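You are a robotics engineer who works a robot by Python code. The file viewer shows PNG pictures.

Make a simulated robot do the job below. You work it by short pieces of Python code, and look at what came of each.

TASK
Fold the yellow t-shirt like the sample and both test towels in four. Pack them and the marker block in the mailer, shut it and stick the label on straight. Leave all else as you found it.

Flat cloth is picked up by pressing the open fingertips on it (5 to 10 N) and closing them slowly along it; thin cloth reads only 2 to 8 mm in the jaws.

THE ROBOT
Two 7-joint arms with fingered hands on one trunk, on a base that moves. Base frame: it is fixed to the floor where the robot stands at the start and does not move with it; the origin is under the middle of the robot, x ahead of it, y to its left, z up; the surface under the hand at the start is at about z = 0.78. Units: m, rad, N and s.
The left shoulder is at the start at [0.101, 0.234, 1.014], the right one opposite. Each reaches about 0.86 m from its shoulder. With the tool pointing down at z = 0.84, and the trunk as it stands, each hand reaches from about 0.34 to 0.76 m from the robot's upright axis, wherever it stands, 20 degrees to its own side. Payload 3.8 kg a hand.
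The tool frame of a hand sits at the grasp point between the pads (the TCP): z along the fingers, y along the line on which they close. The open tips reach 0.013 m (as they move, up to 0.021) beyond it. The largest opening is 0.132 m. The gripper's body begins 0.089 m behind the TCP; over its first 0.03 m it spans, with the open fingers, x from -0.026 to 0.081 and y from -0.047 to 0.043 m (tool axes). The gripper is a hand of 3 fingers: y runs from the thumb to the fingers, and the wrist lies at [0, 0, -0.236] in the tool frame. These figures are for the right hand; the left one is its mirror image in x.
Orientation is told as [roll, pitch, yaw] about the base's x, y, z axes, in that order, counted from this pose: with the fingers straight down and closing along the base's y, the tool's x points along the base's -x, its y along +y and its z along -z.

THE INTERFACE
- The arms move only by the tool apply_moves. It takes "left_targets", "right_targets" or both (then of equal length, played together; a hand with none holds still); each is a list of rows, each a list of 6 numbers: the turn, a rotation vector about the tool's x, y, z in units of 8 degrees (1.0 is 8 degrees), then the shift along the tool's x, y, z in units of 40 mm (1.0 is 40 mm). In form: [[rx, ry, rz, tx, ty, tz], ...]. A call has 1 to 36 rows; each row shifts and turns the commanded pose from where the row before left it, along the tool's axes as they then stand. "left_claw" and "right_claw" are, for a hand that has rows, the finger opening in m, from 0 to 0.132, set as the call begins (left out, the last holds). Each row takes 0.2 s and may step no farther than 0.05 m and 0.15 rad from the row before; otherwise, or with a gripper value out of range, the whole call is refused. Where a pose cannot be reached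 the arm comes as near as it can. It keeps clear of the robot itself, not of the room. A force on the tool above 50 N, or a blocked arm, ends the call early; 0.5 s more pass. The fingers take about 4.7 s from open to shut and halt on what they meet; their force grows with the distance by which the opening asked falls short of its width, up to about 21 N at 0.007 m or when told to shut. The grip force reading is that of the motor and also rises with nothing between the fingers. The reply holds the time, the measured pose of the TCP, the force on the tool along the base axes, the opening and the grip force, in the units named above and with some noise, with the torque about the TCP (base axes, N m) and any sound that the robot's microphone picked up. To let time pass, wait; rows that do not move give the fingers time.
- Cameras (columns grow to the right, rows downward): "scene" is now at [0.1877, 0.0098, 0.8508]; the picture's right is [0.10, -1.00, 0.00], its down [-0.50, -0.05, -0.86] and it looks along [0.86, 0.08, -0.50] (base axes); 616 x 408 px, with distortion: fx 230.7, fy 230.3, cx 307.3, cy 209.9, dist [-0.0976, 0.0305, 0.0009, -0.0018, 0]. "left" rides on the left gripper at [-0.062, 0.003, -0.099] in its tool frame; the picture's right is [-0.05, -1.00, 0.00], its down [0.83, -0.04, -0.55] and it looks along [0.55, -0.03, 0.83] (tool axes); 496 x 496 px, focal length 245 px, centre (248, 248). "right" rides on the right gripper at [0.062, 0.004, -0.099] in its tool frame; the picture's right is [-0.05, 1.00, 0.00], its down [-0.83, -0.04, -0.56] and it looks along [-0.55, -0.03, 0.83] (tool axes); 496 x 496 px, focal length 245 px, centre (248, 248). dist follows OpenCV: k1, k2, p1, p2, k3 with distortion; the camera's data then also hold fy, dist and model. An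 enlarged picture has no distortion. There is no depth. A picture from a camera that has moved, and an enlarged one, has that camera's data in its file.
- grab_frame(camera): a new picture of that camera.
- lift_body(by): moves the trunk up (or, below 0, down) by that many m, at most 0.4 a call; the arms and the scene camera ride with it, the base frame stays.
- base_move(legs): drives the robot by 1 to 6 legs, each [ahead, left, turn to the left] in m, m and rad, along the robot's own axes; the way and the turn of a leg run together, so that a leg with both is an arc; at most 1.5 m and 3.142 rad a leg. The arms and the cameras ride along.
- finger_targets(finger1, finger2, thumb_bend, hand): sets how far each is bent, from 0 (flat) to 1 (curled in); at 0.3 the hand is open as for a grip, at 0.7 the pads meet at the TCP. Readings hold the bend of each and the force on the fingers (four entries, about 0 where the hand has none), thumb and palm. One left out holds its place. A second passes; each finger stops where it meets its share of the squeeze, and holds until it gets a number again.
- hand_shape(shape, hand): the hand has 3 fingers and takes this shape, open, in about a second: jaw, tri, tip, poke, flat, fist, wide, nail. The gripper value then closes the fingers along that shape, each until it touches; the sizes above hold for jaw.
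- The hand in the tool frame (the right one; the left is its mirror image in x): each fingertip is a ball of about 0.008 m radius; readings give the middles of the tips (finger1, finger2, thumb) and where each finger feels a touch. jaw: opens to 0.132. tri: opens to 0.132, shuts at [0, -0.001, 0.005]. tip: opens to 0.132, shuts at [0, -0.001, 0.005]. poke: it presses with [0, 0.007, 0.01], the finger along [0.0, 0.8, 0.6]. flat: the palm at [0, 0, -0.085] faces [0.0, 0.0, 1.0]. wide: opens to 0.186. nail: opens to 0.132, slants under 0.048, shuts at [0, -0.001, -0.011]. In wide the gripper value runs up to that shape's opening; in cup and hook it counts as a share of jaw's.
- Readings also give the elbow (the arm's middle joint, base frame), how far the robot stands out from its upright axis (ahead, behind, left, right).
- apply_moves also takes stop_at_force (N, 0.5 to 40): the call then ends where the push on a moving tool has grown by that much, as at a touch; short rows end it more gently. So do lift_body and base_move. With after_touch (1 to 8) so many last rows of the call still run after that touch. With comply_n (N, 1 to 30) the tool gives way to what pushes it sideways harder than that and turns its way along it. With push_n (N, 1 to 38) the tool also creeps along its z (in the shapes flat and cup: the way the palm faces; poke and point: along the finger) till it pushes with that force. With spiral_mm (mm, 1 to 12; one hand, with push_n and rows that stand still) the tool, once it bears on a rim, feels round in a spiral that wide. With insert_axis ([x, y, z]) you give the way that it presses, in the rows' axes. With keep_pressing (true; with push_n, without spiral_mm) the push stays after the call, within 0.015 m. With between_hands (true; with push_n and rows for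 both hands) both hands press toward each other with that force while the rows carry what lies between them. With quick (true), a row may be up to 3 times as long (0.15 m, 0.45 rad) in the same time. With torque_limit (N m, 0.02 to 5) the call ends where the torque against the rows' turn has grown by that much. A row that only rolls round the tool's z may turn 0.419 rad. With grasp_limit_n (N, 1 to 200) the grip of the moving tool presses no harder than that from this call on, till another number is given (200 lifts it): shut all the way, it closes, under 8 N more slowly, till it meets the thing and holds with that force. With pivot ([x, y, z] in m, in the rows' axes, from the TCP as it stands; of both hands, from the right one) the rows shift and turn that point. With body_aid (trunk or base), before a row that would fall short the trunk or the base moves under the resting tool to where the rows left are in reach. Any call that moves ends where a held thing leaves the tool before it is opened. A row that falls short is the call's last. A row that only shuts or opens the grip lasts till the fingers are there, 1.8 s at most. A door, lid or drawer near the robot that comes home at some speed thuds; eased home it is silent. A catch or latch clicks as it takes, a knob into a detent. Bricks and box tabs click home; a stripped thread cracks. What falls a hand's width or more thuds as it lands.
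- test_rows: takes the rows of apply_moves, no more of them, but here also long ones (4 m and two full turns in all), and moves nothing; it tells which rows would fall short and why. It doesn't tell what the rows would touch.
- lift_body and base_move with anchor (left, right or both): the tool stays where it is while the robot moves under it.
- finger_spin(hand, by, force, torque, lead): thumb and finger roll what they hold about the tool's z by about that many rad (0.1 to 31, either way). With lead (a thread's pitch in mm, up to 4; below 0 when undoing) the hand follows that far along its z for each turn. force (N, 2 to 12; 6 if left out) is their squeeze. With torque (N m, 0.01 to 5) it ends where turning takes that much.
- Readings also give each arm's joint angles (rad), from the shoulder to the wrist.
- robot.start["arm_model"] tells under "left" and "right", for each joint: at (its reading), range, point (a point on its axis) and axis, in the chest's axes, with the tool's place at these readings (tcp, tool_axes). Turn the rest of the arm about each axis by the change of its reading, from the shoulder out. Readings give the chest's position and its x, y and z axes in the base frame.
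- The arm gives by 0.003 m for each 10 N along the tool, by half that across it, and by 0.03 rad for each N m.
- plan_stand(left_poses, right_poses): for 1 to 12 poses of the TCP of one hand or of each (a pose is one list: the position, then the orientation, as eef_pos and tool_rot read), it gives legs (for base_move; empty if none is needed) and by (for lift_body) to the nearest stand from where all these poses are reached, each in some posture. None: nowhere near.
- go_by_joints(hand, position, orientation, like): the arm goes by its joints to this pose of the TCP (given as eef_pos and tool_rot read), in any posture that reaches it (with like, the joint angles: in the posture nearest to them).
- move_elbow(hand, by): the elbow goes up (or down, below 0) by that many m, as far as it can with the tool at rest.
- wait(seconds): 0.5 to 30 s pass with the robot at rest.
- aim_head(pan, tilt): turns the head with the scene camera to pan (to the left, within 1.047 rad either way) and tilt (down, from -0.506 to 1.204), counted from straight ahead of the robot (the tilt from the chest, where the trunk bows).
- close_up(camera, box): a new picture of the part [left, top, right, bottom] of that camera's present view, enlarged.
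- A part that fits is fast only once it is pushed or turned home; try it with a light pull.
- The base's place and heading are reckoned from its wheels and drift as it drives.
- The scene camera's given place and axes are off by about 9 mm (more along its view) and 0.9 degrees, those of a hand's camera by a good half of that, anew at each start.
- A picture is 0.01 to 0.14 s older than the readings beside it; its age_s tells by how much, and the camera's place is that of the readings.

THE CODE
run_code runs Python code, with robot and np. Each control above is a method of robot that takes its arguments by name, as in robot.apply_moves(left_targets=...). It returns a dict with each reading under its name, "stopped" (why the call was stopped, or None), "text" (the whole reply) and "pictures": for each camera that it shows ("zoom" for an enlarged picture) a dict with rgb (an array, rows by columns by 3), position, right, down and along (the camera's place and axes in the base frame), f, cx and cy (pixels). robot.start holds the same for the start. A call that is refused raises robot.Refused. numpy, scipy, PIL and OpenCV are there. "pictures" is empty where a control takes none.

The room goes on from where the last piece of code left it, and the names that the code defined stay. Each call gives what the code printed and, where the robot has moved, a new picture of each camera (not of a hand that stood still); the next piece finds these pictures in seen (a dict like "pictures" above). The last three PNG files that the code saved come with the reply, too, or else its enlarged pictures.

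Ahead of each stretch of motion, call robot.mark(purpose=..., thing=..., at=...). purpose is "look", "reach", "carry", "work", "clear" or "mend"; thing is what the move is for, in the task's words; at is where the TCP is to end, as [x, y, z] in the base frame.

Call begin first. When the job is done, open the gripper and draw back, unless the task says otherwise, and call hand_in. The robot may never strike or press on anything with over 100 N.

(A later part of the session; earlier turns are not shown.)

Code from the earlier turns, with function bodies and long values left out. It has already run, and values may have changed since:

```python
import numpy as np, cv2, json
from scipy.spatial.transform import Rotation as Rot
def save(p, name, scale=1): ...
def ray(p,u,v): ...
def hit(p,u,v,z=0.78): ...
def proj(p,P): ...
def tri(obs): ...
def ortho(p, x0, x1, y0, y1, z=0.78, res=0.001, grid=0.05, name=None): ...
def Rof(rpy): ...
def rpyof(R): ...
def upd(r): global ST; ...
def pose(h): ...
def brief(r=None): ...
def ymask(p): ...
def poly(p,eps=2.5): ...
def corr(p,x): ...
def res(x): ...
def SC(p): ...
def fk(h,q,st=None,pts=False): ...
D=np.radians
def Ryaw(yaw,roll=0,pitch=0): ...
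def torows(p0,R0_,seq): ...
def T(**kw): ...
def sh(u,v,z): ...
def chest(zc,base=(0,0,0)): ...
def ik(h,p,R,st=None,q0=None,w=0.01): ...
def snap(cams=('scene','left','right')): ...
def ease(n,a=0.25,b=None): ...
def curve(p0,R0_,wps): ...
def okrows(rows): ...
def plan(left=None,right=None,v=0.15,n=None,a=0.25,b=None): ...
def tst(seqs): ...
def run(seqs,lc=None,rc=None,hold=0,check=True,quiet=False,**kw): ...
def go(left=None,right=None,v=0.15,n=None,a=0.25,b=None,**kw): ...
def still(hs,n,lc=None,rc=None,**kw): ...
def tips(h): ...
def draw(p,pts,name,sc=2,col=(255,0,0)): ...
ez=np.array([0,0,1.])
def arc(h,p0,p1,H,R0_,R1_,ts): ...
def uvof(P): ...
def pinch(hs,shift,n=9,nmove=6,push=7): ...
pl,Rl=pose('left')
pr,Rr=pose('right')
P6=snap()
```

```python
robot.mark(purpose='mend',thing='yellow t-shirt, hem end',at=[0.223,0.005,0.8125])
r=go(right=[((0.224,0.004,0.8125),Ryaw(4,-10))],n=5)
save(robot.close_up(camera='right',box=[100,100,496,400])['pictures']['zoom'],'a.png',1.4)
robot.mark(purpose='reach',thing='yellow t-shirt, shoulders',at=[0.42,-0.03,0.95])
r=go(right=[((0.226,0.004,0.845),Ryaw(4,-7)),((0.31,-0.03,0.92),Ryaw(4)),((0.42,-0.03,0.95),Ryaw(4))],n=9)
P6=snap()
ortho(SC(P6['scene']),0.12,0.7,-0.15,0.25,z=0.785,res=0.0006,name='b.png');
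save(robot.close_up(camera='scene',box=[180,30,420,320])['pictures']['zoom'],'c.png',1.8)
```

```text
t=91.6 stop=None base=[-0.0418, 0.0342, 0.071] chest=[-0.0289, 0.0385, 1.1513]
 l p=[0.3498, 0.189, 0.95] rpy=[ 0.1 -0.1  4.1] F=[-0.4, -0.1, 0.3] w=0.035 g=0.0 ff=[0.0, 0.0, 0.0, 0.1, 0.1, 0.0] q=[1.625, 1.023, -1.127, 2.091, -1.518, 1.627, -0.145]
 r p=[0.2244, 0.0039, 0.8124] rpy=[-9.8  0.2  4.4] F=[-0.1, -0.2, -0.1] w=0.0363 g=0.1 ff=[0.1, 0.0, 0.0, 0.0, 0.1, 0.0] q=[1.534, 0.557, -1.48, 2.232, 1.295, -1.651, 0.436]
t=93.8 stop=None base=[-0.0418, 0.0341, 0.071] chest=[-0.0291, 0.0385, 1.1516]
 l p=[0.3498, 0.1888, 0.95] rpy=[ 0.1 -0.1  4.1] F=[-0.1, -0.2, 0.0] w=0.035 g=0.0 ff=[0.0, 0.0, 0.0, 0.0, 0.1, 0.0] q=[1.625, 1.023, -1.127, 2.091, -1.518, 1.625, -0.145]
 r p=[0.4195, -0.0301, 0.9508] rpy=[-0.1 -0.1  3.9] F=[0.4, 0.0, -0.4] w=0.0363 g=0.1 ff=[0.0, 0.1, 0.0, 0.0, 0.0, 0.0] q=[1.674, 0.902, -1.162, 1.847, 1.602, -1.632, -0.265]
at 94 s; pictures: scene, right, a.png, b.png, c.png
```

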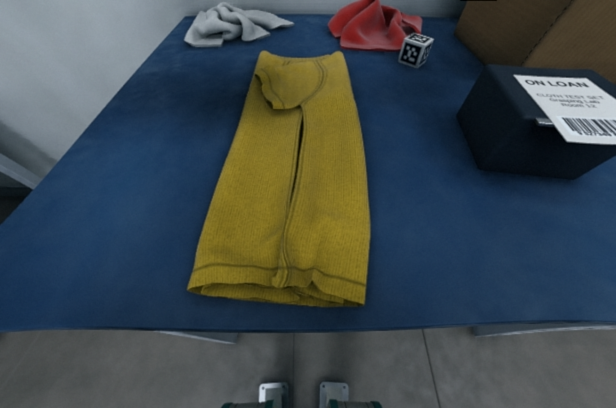

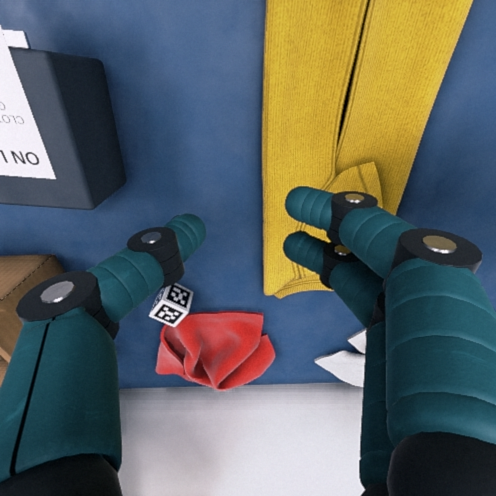

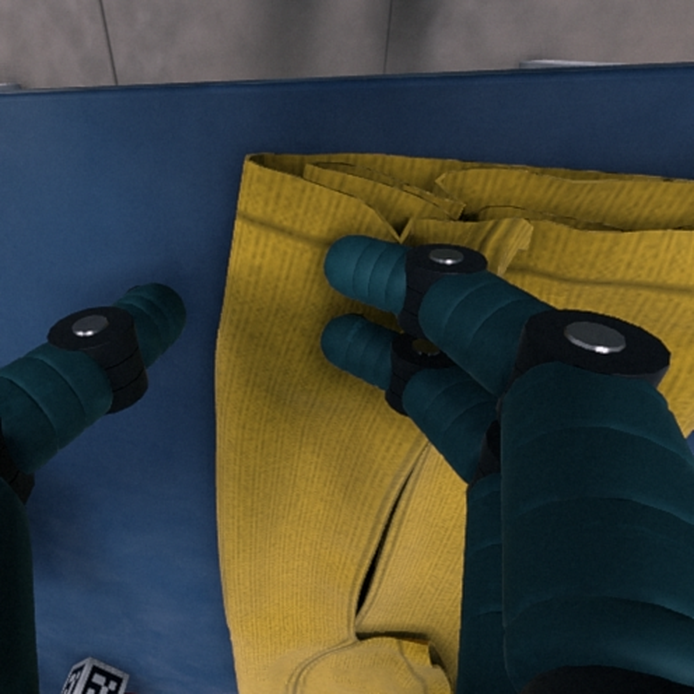

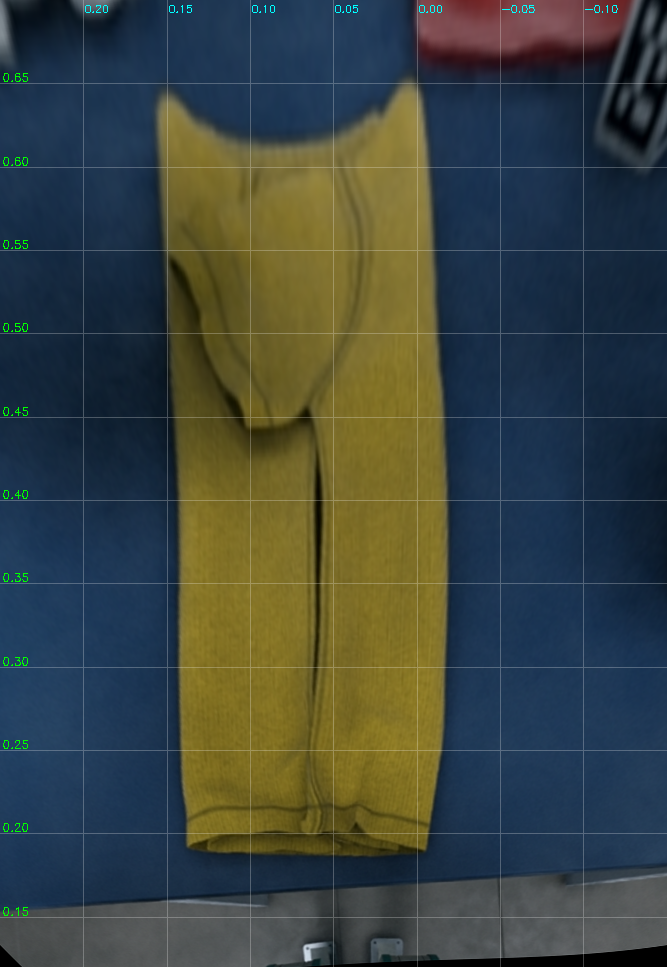

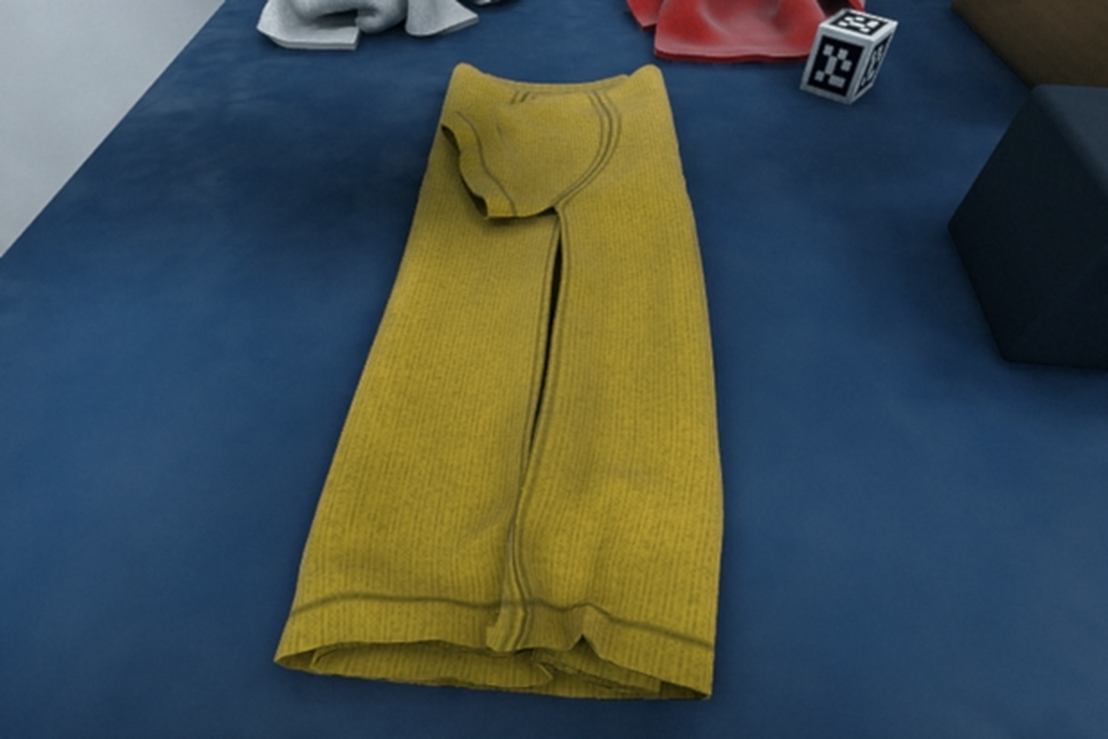

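```python
print('R cam corner',hit(P6['right'],264,294,0.788),hit(P6['right'],282,297,0.784))
print(tri([(P6['right'],265,294),(SC(P6['scene']),341,52.5)]))
def Rw(yaw,roll=0,pitch=0): # yaw first, then lean about the base's x and y
    return Rot.from_euler('y',D(pitch)).as_matrix()@Rot.from_euler('x',D(roll)).as_matrix()@Ryaw(yaw)
for lean in(0,5):
  for pe in(0,-15):
    L=[((0.588,0.134,0.86),Rw(92,-lean)),((0.588,0.134,0.80),Rw(92,-lean)),((0.41,0.125,0.93),Rw(91,-lean,pe/2)),((0.247,0.122,0.82),Rw(90,-lean,pe))]
    Rr=[((0.592,0.019,0.86),Rw(92,lean)),((0.592,0.019,0.80),Rw(92,lean)),((0.41,0.01,0.93),Rw(91,lean,pe/2)),((0.247,0.007,0.82),Rw(90,lean,pe))]
    print(lean,pe,[l for l in T(left=L,right=Rr).split('\n') if 'fingertips' not in l])
```

```text
R cam corner [ 0.6143 -0.0021  0.788 ] [0.624  0.0259 0.784 ]
(array([0.6049, 0.0004, 0.7987]), [1.6761760515184279, 1.2996749978788682])
0 0 ['every row is in reach']
0 -15 ['every row is in reach']
5 0 ['every row is in reach']
5 -15 ['every row is in reach']
at 94 s; pictures: scene
```

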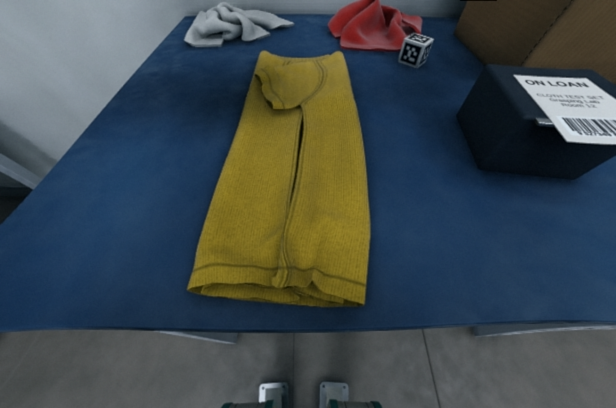

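```python
robot.mark(purpose='reach',thing='yellow t-shirt, shoulders',at=[0.567,0.134,0.80])
r=go(left=[((0.53,0.15,0.89),Rw(80,-2)),((0.566,0.134,0.83),Rw(92,-2))],right=[((0.54,0.005,0.89),Rw(80,2)),((0.571,0.016,0.83),Rw(92,2))],n=14,lc=0.04,rc=0.04)
P7=snap()
for h,nm in(('left','a.png'),('right','b.png')):
    t=tips(h);t2=t.copy();t2[:,2]=0.788;draw(P7[h],t2,nm)
```

```text
t=97.2 stop=None base=[-0.0418, 0.0342, 0.071] chest=[-0.0294, 0.0383, 1.1522]
 l p=[0.5657, 0.1333, 0.8291] rpy=[ 0.3  1.9 92. ] F=[-0.4, 0.2, 0.2] w=0.0386 g=0.1 ff=[0.0, 0.0, 0.1, 0.0, 0.1, 0.0] q=[1.639, 0.421, -1.26, 0.824, -1.665, 1.431, 0.696]
 r p=[0.5707, 0.0153, 0.8298] rpy=[-0.3 -1.9 92.1] F=[0.0, -0.1, -0.2] w=0.0399 g=0.0 ff=[0.1, 0.0, 0.1, 0.1, 0.1, 0.0] q=[1.618, 0.471, -1.248, 0.909, 1.454, -1.429, -2.346]
at 97 s; pictures: scene, right, left, a.png, b.png
```

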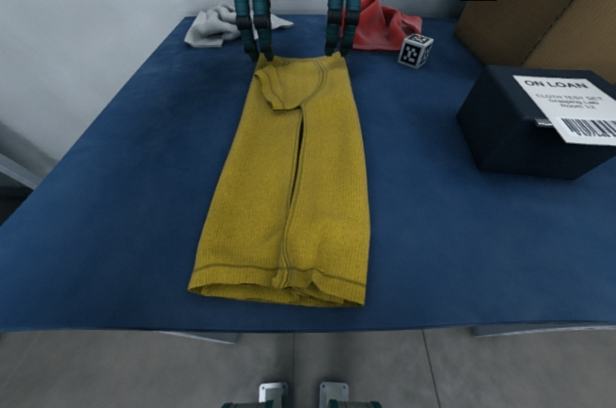

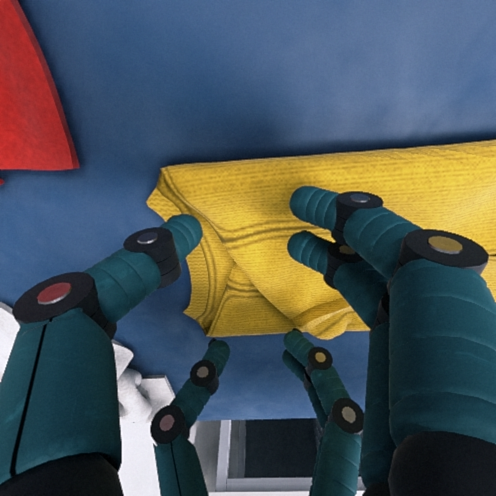

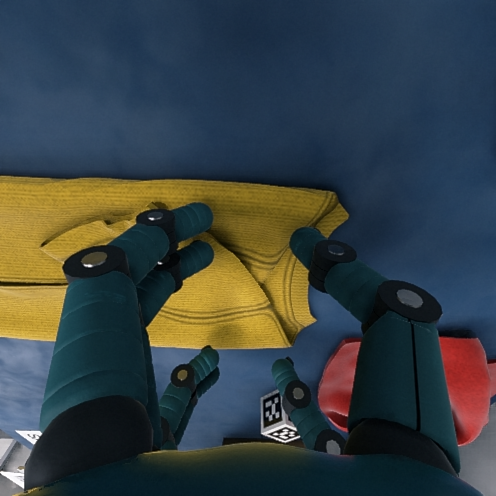

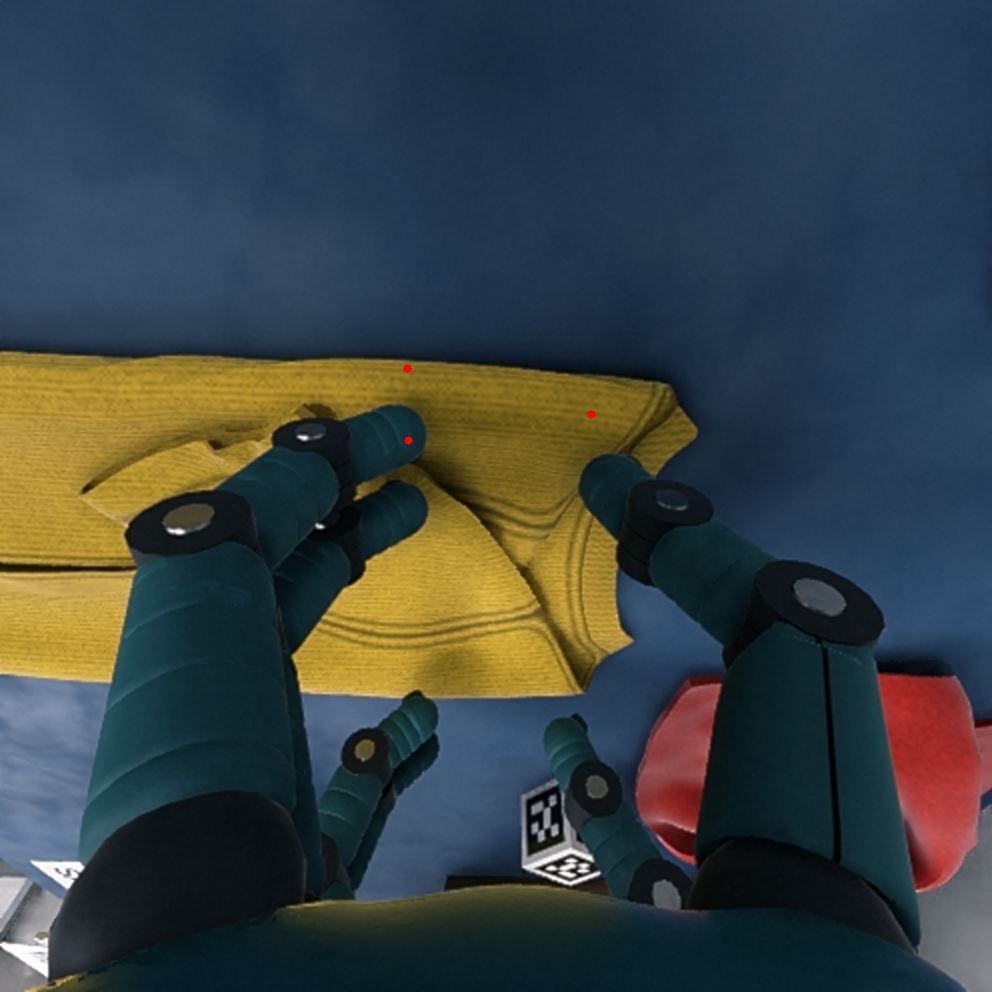

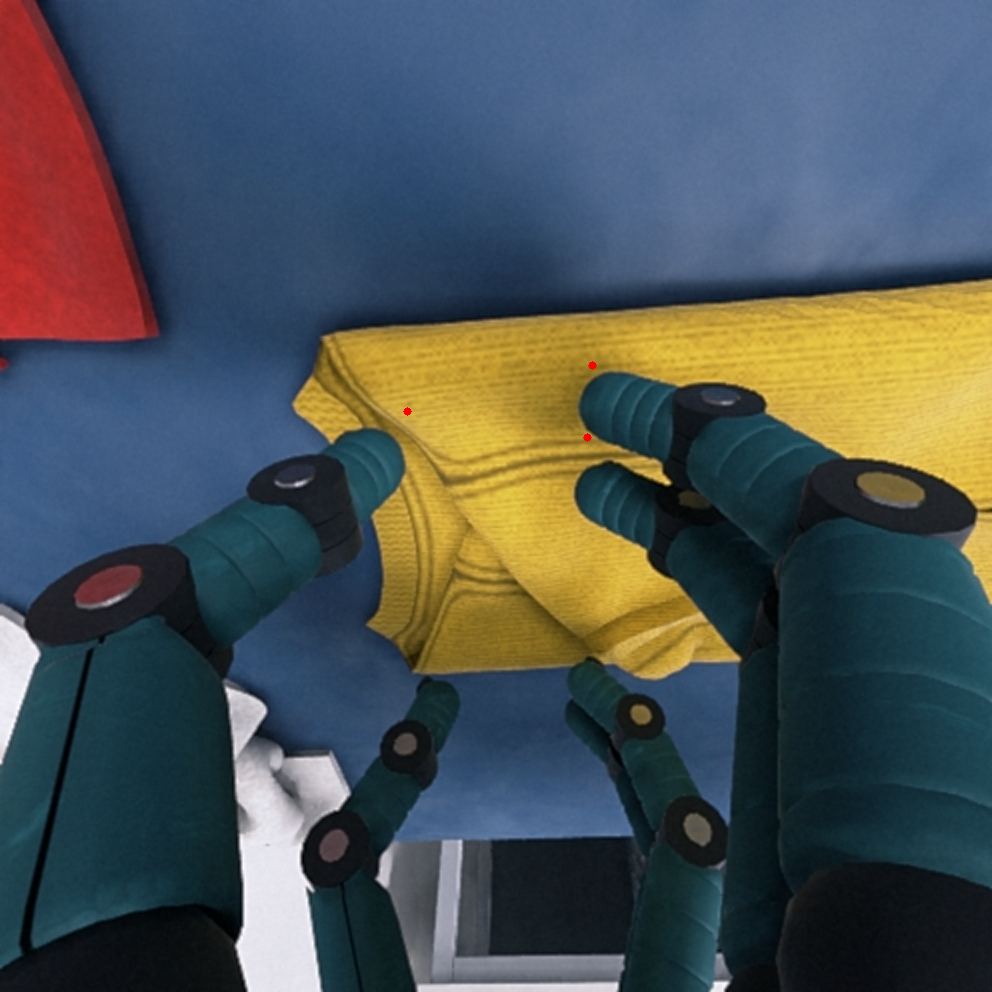

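```python
print(hit(P7['left'],348,216,0.784),hit(P7['left'],334,192,0.792),hit(P7['right'],147,203,0.784),hit(P7['right'],162,168,0.792))
r=go(left=[((0.577,0.133,0.812),Rw(92,-1)),((0.578,0.133,0.805),Rw(92,-1))],right=[((0.582,0.013,0.808),Rw(92,1)),((0.583,0.013,0.800),Rw(92,1))],n=4)
r=still(['left','right'],2,push_n=7,quiet=True)
pinch(['left','right'],{'left':[-0.02,0,0],'right':[-0.02,0,0]},n=10,nmove=7)
for c,nm,box in(('left','a.png',[130,130,370,370]),('right','b.png',[130,130,370,370])):
    save(robot.close_up(camera=c,box=box)['pictures']['zoom'],nm,1.4)
save(robot.close_up(camera='scene',box=[230,20,370,120])['pictures']['zoom'],'c.png',1.5)
```

```text
[0.6309 0.1289 0.784 ] [0.6139 0.1473 0.792 ] [0.6354 0.0167 0.784 ] [ 0.6181 -0.0079  0.792 ]
t=98.6 stop=None base=[-0.0418, 0.0342, 0.071] chest=[-0.0296, 0.0384, 1.1521]
 l p=[0.5782, 0.1336, 0.805] rpy=[-0.1  1.2 92. ] F=[-0.2, -0.3, 0.1] w=0.0386 g=0.0 ff=[0.0, 0.0, 0.1, 0.1, 0.0, 0.0] q=[1.634, 0.325, -1.274, 0.634, -1.676, 1.389, 0.602]
 r p=[0.583, 0.0133, 0.8002] rpy=[ 0.2 -1.3 92.1] F=[0.2, 0.0, 0.1] w=0.0399 g=0.1 ff=[0.1, 0.0, 0.1, 0.1, 0.0, 0.0] q=[1.6, 0.377, -1.251, 0.71, 1.442, -1.393, -2.457]
t=100.7 stop=None base=[-0.0418, 0.0341, 0.071] chest=[-0.0307, 0.0381, 1.1522]
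 l p=[0.5777, 0.1331, 0.8014] rpy=[ 0.   1.1 92. ] F=[-1.6, 0.3, 8.5] w=0.04 g=0.2 ff=[0.0, 0.1, 0.0, 0.0, 0.0, 0.0] q=[1.632, 0.309, -1.274, 0.604, -1.676, 1.386, 0.586]
 r p=[0.5824, 0.0134, 0.7962] rpy=[ 0.4 -1.4 92.1] F=[-0.2, -0.8, 5.6] w=0.0393 g=0.1 ff=[0.0, 0.0, 0.0, 0.0, 0.1, 0.0] q=[1.597, 0.363, -1.25, 0.682, 1.442, -1.389, -2.473]
t=103.2 stop=None base=[-0.0418, 0.0342, 0.071] chest=[-0.0303, 0.0382, 1.152]
 l p=[0.5578, 0.1322, 0.8021] rpy=[-0.3  1.2 91.9] F=[-0.6, -0.7, 5.6] w=0.0 g=20.8 ff=[0.0, 0.1, 0.0, 0.0, 0.1, 0.0] q=[1.6, 0.415, -1.285, 0.853, -1.695, 1.386, 0.728]
 r p=[0.5631, 0.0138, 0.7949] rpy=[ 0.2 -1.5 92. ] F=[-0.3, 0.0, 6.3] w=0.0 g=21.0 ff=[0.0, 0.0, 0.1, 0.0, 0.0, 0.0] q=[1.566, 0.443, -1.253, 0.888, 1.419, -1.393, -2.351]
left [[-0.012, 0.006, 0.0045], [0.0124, 0.0047, 0.005], [0.0003, -0.011, 0.0046]]
right [[0.0124, 0.0069, 0.0042], [-0.0114, 0.0062, 0.005], [-0.0005, -0.0091, 0.0041]]
at 103 s; pictures: scene, right, left, a.png, b.png, c.png
```

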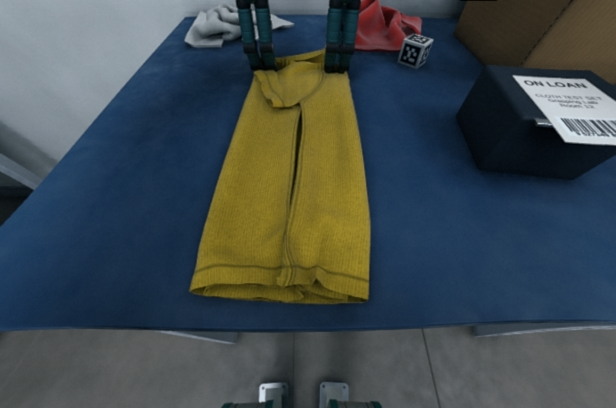

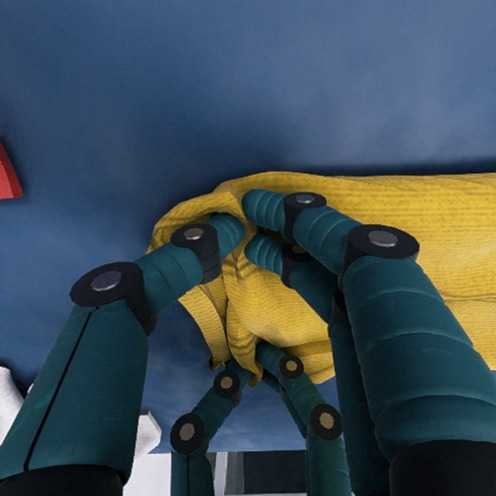

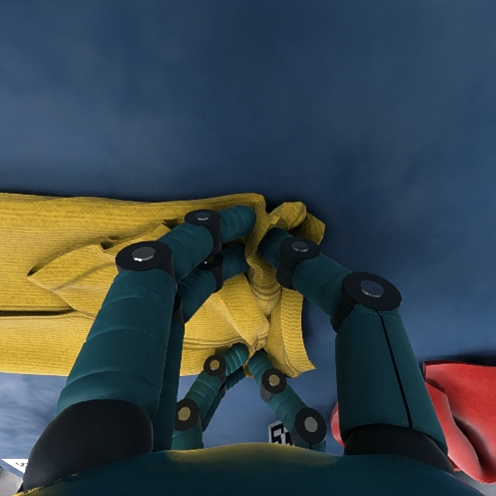

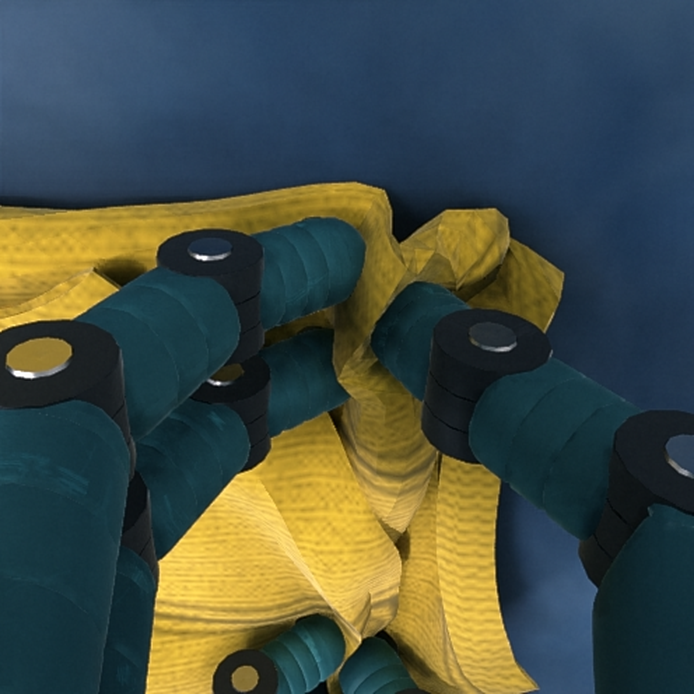

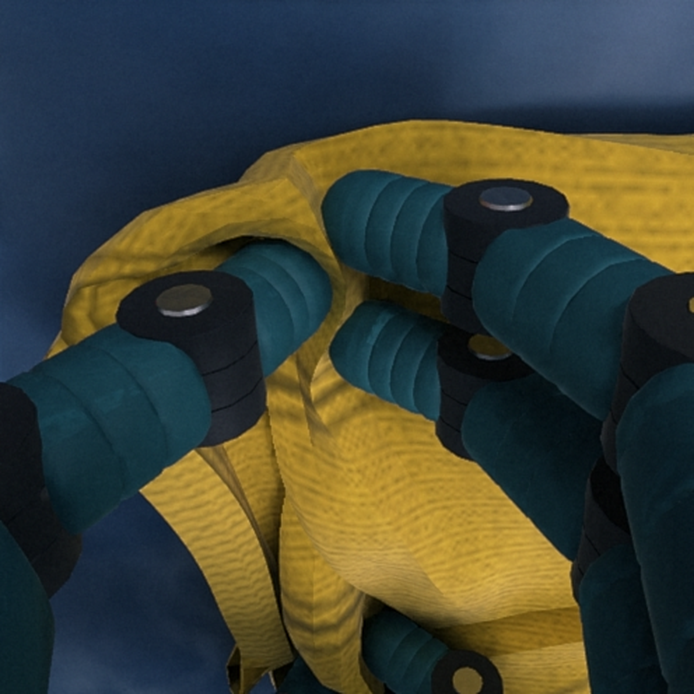

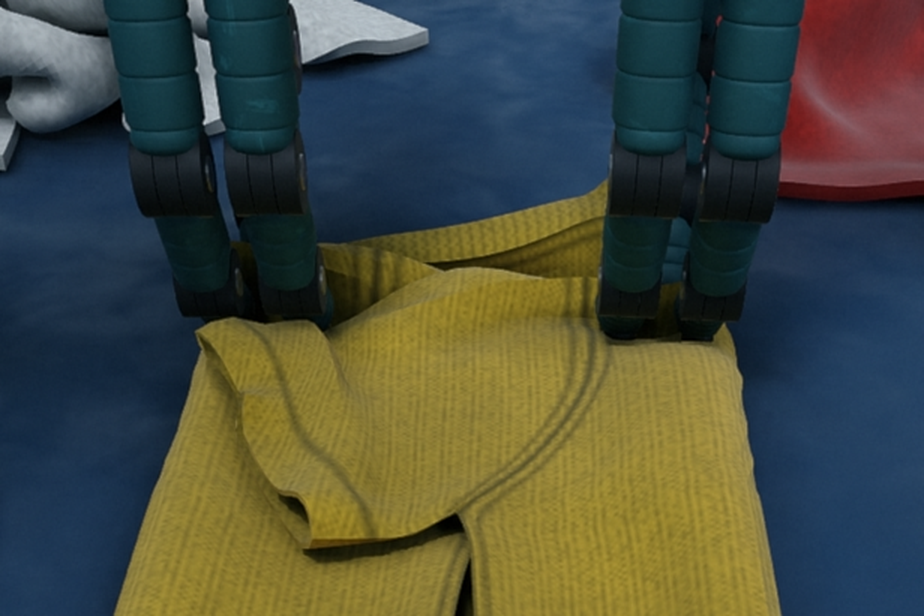

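```python
pl,Rl=pose('left');pr,Rr=pose('right');ts=ease(24,.2)
A={'left':arc('left',pl,np.array([0.264,0.125,0.826]),0.118,Rl,Rw(90,-1,-10),ts),'right':arc('right',pr,np.array([0.266,0.006,0.821]),0.118,Rr,Rw(90,1,-10),ts)}
print(tst(A))
robot.mark(purpose='work',thing='yellow t-shirt, fold in half',at=list(A['left'][-1][0]))
r=run({h:s[:11] for h,s in A.items()})
```

```text
['every row is in reach']
t=106.1 stop=None base=[-0.0418, 0.0342, 0.071] chest=[-0.0293, 0.0382, 1.152]
 l p=[0.4301, 0.1299, 0.9264] rpy=[-4.5  0.9 90.8] F=[0.1, -0.9, 0.1] w=0.0 g=20.8 ff=[0.0, 0.0, 0.1, 0.0, 0.1, 0.0] q=[1.67, 0.794, -1.208, 1.78, -1.66, 1.559, 1.283]
 r p=[0.4336, 0.0115, 0.9198] rpy=[-4.8 -1.  91.2] F=[0.3, 0.3, 0.0] w=0.0 g=21.4 ff=[0.0, 0.0, 0.0, 0.0, 0.0, 0.1] q=[1.634, 0.778, -1.176, 1.798, 1.442, -1.587, -1.738]
at 106 s; pictures: scene, right, left
```

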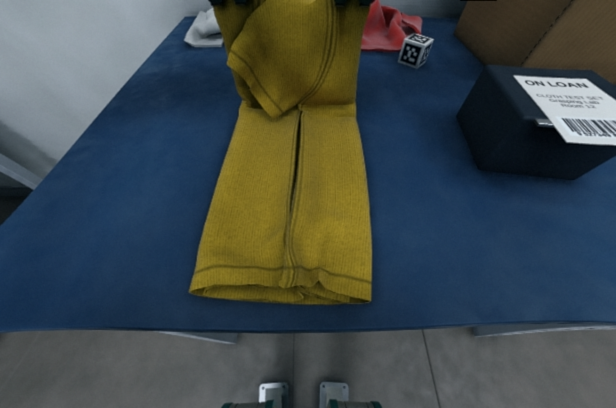

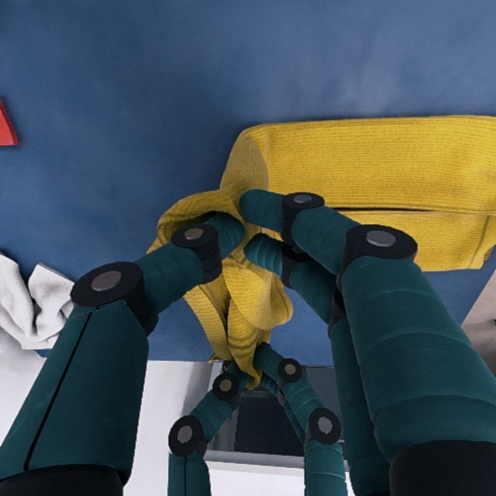

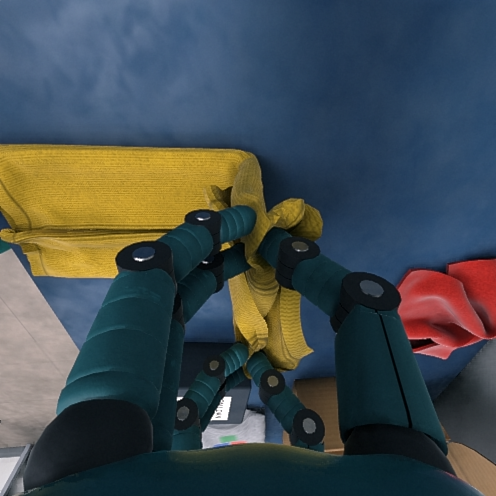

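```python
t0=ts[10];t2=t0+(1-t0)*ease(9,.25,.35)
A2={'left':arc('left',pl,np.array([0.264,0.125,0.826]),0.118,Rl,Rw(90,-1,-10),t2),'right':arc('right',pr,np.array([0.266,0.006,0.821]),0.118,Rr,Rw(90,1,-10),t2)}
r=run(A2)
P8=snap()
save(robot.close_up(camera='left',box=[100,120,496,400])['pictures']['zoom'],'a.png',1.6)
save(robot.close_up(camera='right',box=[0,100,400,400])['pictures']['zoom'],'b.png',1.6)
```

```text
t=108.8 stop=None base=[-0.0418, 0.0342, 0.071] chest=[-0.0292, 0.0383, 1.1514]
 l p=[0.2645, 0.125, 0.8257] rpy=[-10.    0.9  90. ] F=[0.0, -0.7, 0.3] w=0.0 g=21.5 ff=[0.0, 0.0, 0.0, 0.0, 0.0, 0.0] q=[1.464, 0.771, -1.419, 2.374, -2.093, 1.553, 1.861]
 r p=[0.2651, 0.0059, 0.8228] rpy=[-9.4 -0.9 90. ] F=[0.2, 0.3, 0.1] w=0.0 g=20.8 ff=[0.0, 0.0, 0.0, 0.0, 0.0, 0.0] q=[1.44, 0.695, -1.396, 2.344, 1.051, -1.621, -1.124]
at 109 s; pictures: scene, right, left, a.png, b.png
```

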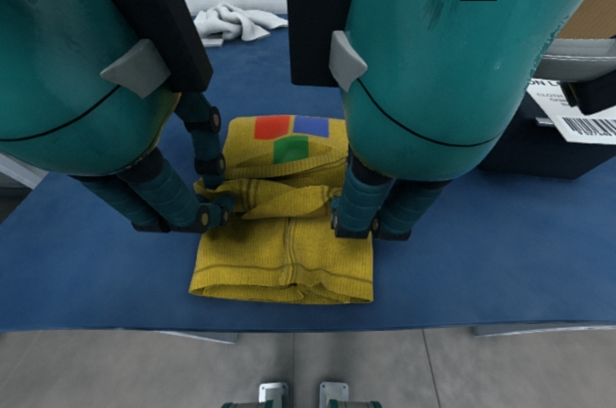

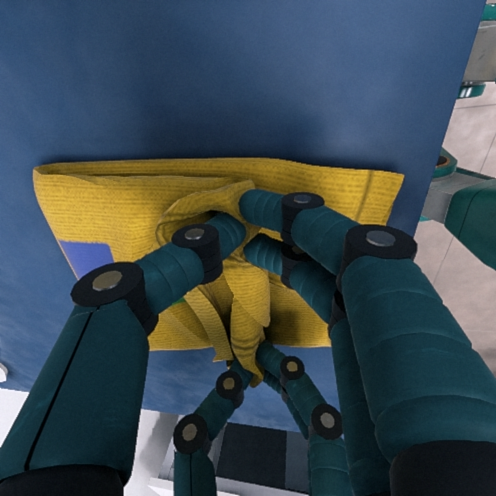

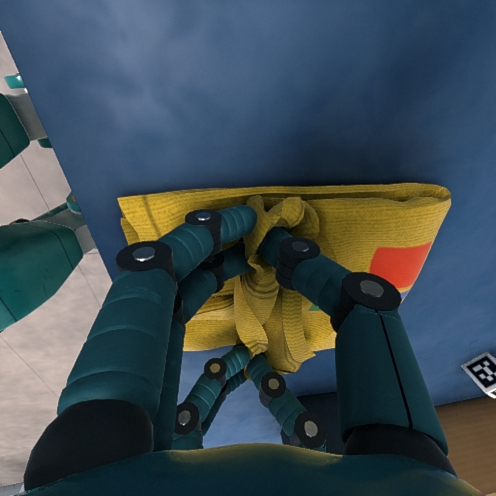

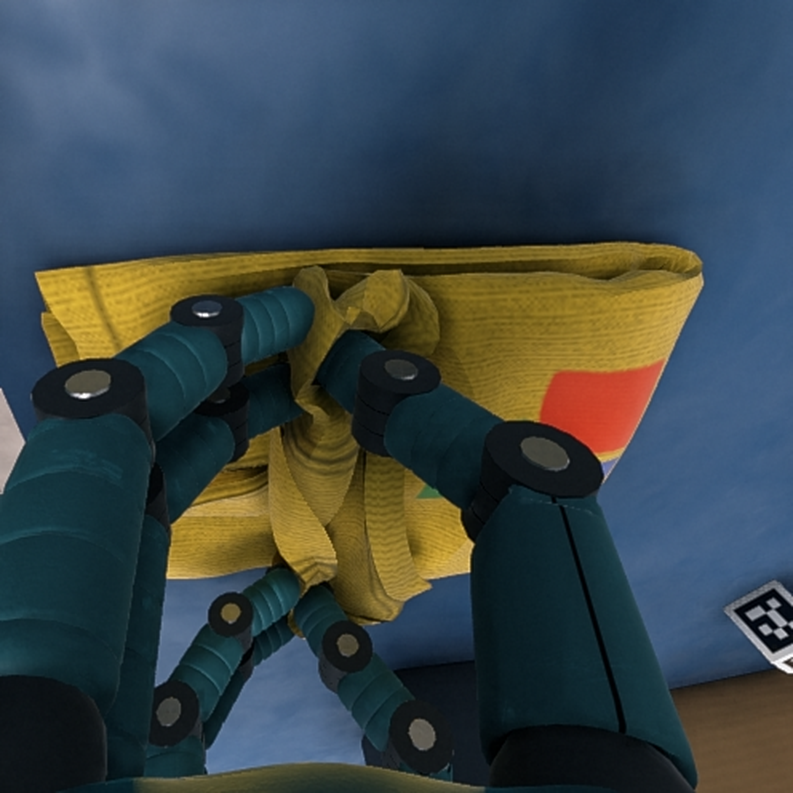

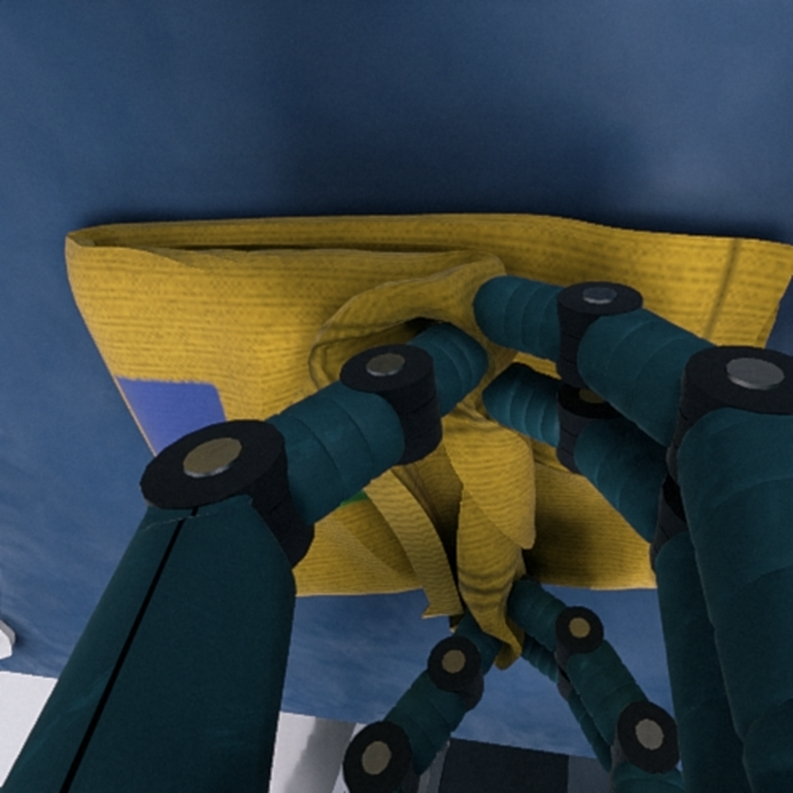

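```python
print('fold',hit(P8['left'],451,192,0.793),hit(P8['right'],33,170,0.793),tri([(P8['left'],451,192),(SC(P8['scene']),229,121)]))
print('hem',hit(P8['left'],118,197,0.785),hit(P8['right'],404,175,0.785))
print('tail tips',tri([(P8['left'],314,351),(P8['right'],155,232)]),tri([(P8['left'],322,232),(P8['right'],213,360)]))
L=[((0.25,0.125,0.826),Rw(90,-1,8)),((0.20,0.125,0.824),Rw(90,-1,15)),((0.15,0.125,0.82),Rw(90,-1,20))]
Rr=[((0.25,0.006,0.821),Rw(90,1,8)),((0.20,0.006,0.819),Rw(90,1,15)),((0.15,0.006,0.815),Rw(90,1,20))]
print(T(left=L,right=Rr))
```

```text
fold [0.4062 0.135  0.793 ] [ 0.4026 -0.0186  0.793 ] (array([0.3816, 0.1428, 0.8096]), [4.712074727940228, 1.9927524476931557])
hem [0.1982 0.1316 0.785 ] [ 0.1899 -0.0132  0.785 ]
tail tips (array([0.3233, 0.01  , 0.8154]), [5.5071075411888915, 8.04971526016892]) (array([0.3027, 0.125 , 0.8188]), [4.3429164580684, 2.895029334347265])
every row is in reach
left fingertips at the last pose, as now bent (base frame): [[0.143, 0.137, 0.817], [0.144, 0.113, 0.818], [0.158, 0.125, 0.813]]
right fingertips at the last pose, as now bent (base frame): [[0.144, -0.006, 0.811], [0.143, 0.018, 0.811], [0.157, 0.006, 0.807]]
at 109 s; pictures: scene
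```

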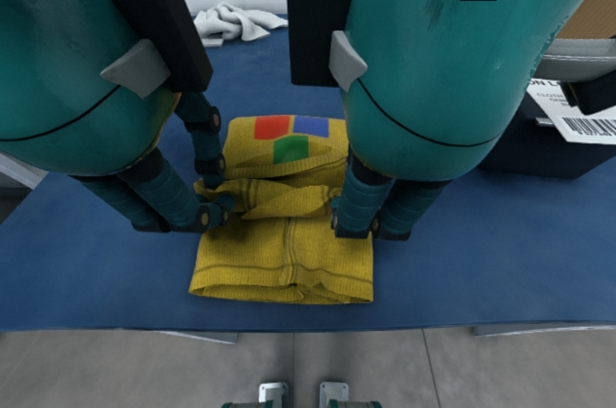

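```python
robot.mark(purpose='clear',thing='yellow t-shirt',at=[0.272,0.125,0.836])
r=go(left=[((0.266,0.125,0.828),Rw(90,-1,-5)),((0.272,0.125,0.838),Rw(90,-1,6))],right=[((0.267,0.006,0.825),Rw(90,1,-5)),((0.276,0.006,0.834),Rw(90,1,6))],n=9,lc=0.05,rc=0.05)
P8=snap()
save(robot.close_up(camera='left',box=[100,120,496,400])['pictures']['zoom'],'a.png',1.6)
save(robot.close_up(camera='right',box=[0,100,400,400])['pictures']['zoom'],'b.png',1.6)
save(robot.close_up(camera='scene',box=[160,100,420,320])['pictures']['zoom'],'c.png',1.6)
```

```text
t=110.9 stop=None base=[-0.0418, 0.0341, 0.071] chest=[-0.0292, 0.0382, 1.1514]
 l p=[0.2717, 0.1247, 0.8381] rpy=[ 6.   1.  89.9] F=[-0.2, -0.2, -0.2] w=0.0504 g=0.1 ff=[0.0, 0.0, 0.0, 0.0, 0.1, 0.0] q=[1.484, 0.798, -1.316, 2.162, -1.714, 1.499, 1.6]
 r p=[0.2761, 0.0053, 0.8335] rpy=[ 5.7 -0.7 89.7] F=[0.1, -0.1, 0.1] w=0.0504 g=0.1 ff=[0.0, 0.0, 0.0, 0.0, 0.0, 0.0] q=[1.44, 0.752, -1.281, 2.159, 1.384, -1.534, -1.375]
at 111 s; pictures: scene, right, left, a.png, b.png, c.png
```

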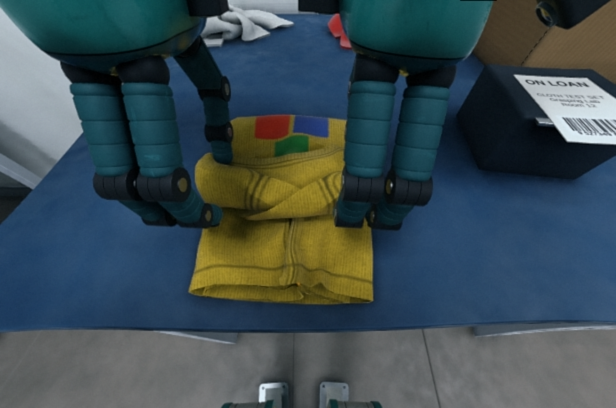

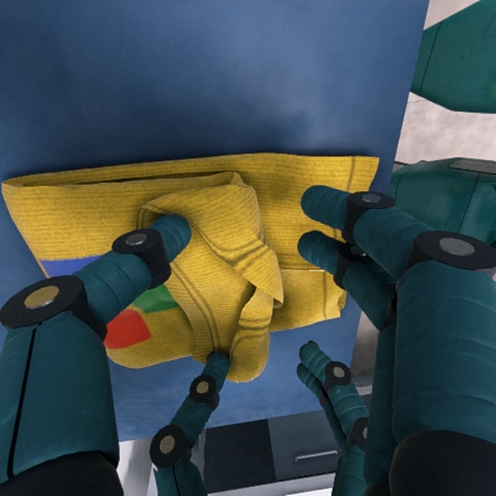

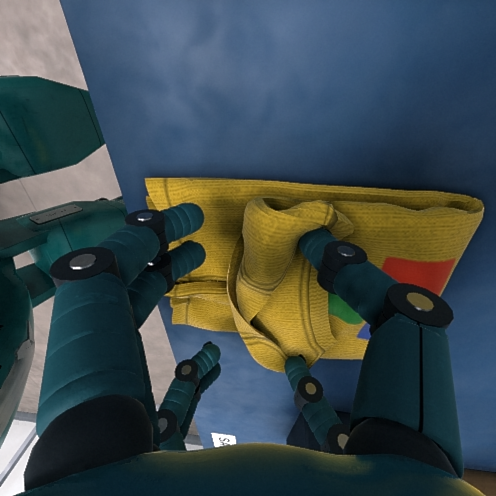

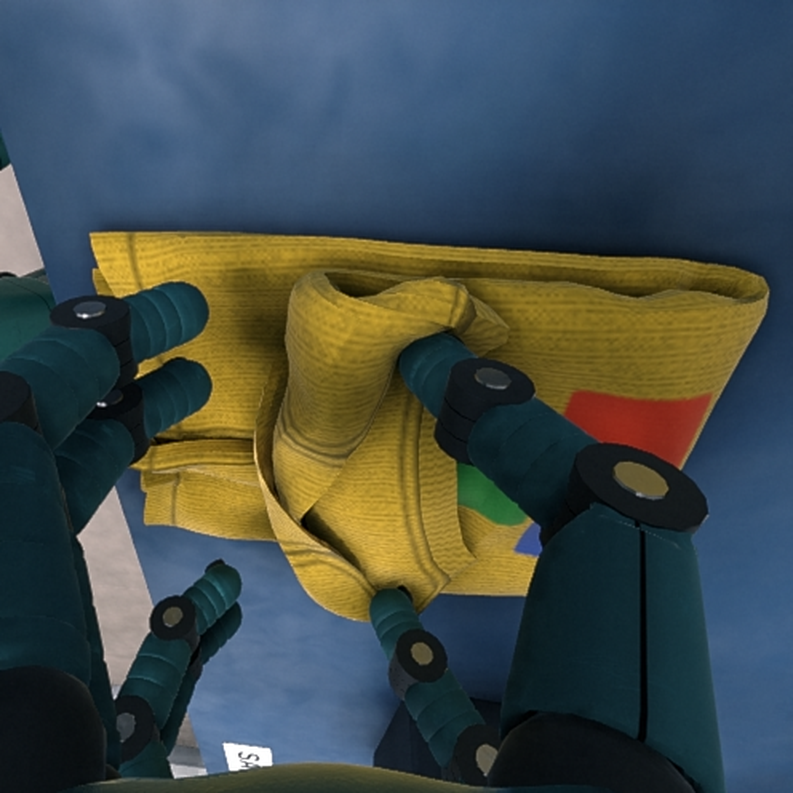

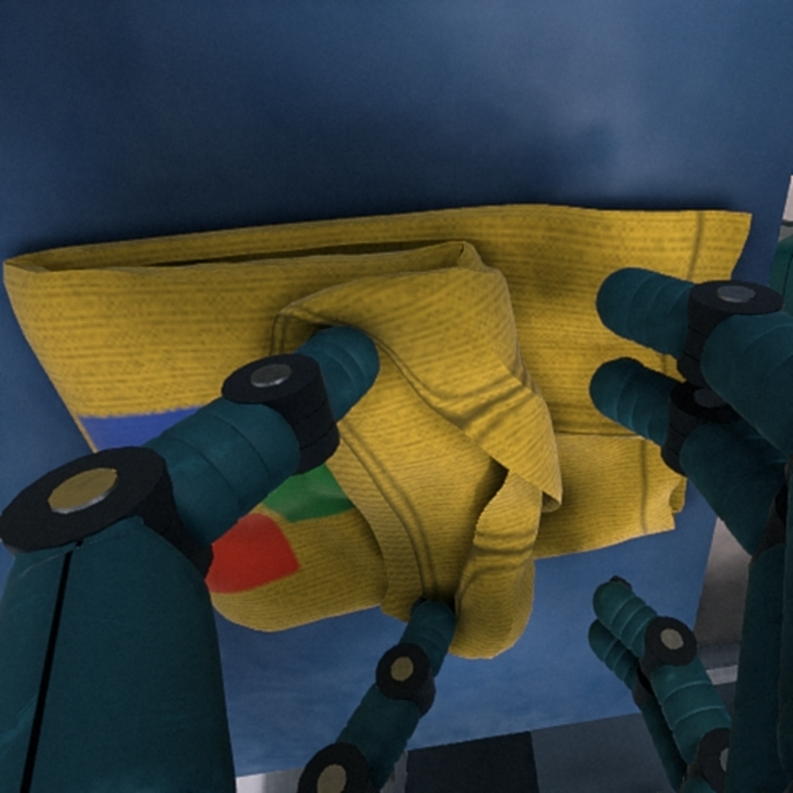

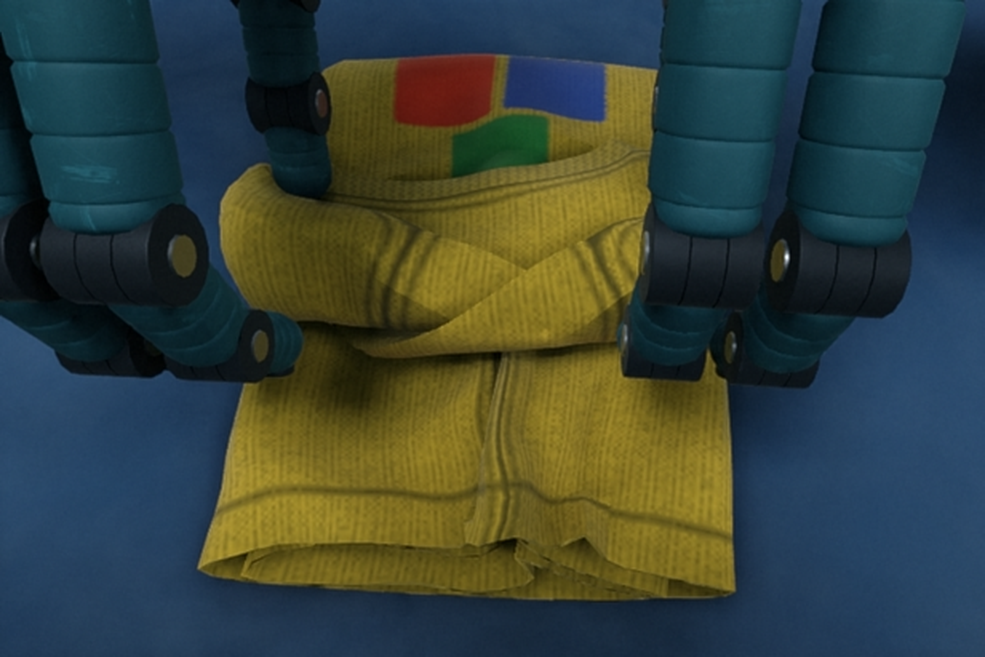

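```python
robot.mark(purpose='work',thing='yellow t-shirt, smooth the collar end open',at=[0.17,0.125,0.83])
r=go(left=[((0.262,0.125,0.836),Rw(90,-1,8)),((0.22,0.125,0.837),Rw(90,-1,12))],right=[((0.266,0.006,0.832),Rw(90,1,8)),((0.224,0.006,0.833),Rw(90,1,12))],n=7,b=0.15)
save(robot.close_up(camera='left',box=[100,120,496,400])['pictures']['zoom'],'a.png',1.6)
save(robot.close_up(camera='right',box=[0,100,400,400])['pictures']['zoom'],'b.png',1.6)
```

```text
t=112.7 stop=None base=[-0.0418, 0.0342, 0.071] chest=[-0.0297, 0.0384, 1.1525]
 l p=[0.2208, 0.1251, 0.8371] rpy=[11.8  1.3 90.4] F=[0.0, -0.1, -0.1] w=0.0504 g=0.0 ff=[0.0, 0.0, 0.0, 0.1, 0.1, 0.1] q=[1.438, 0.794, -1.318, 2.248, -1.662, 1.497, 1.677]
 r p=[0.2244, 0.0067, 0.8327] rpy=[12.  -1.2 89.9] F=[-0.1, -0.2, -0.2] w=0.0504 g=0.1 ff=[0.1, 0.0, 0.1, 0.1, 0.0, 0.0] q=[1.407, 0.733, -1.293, 2.227, 1.447, -1.51, -1.307]
at 113 s; pictures: scene, right, left, a.png, b.png
```

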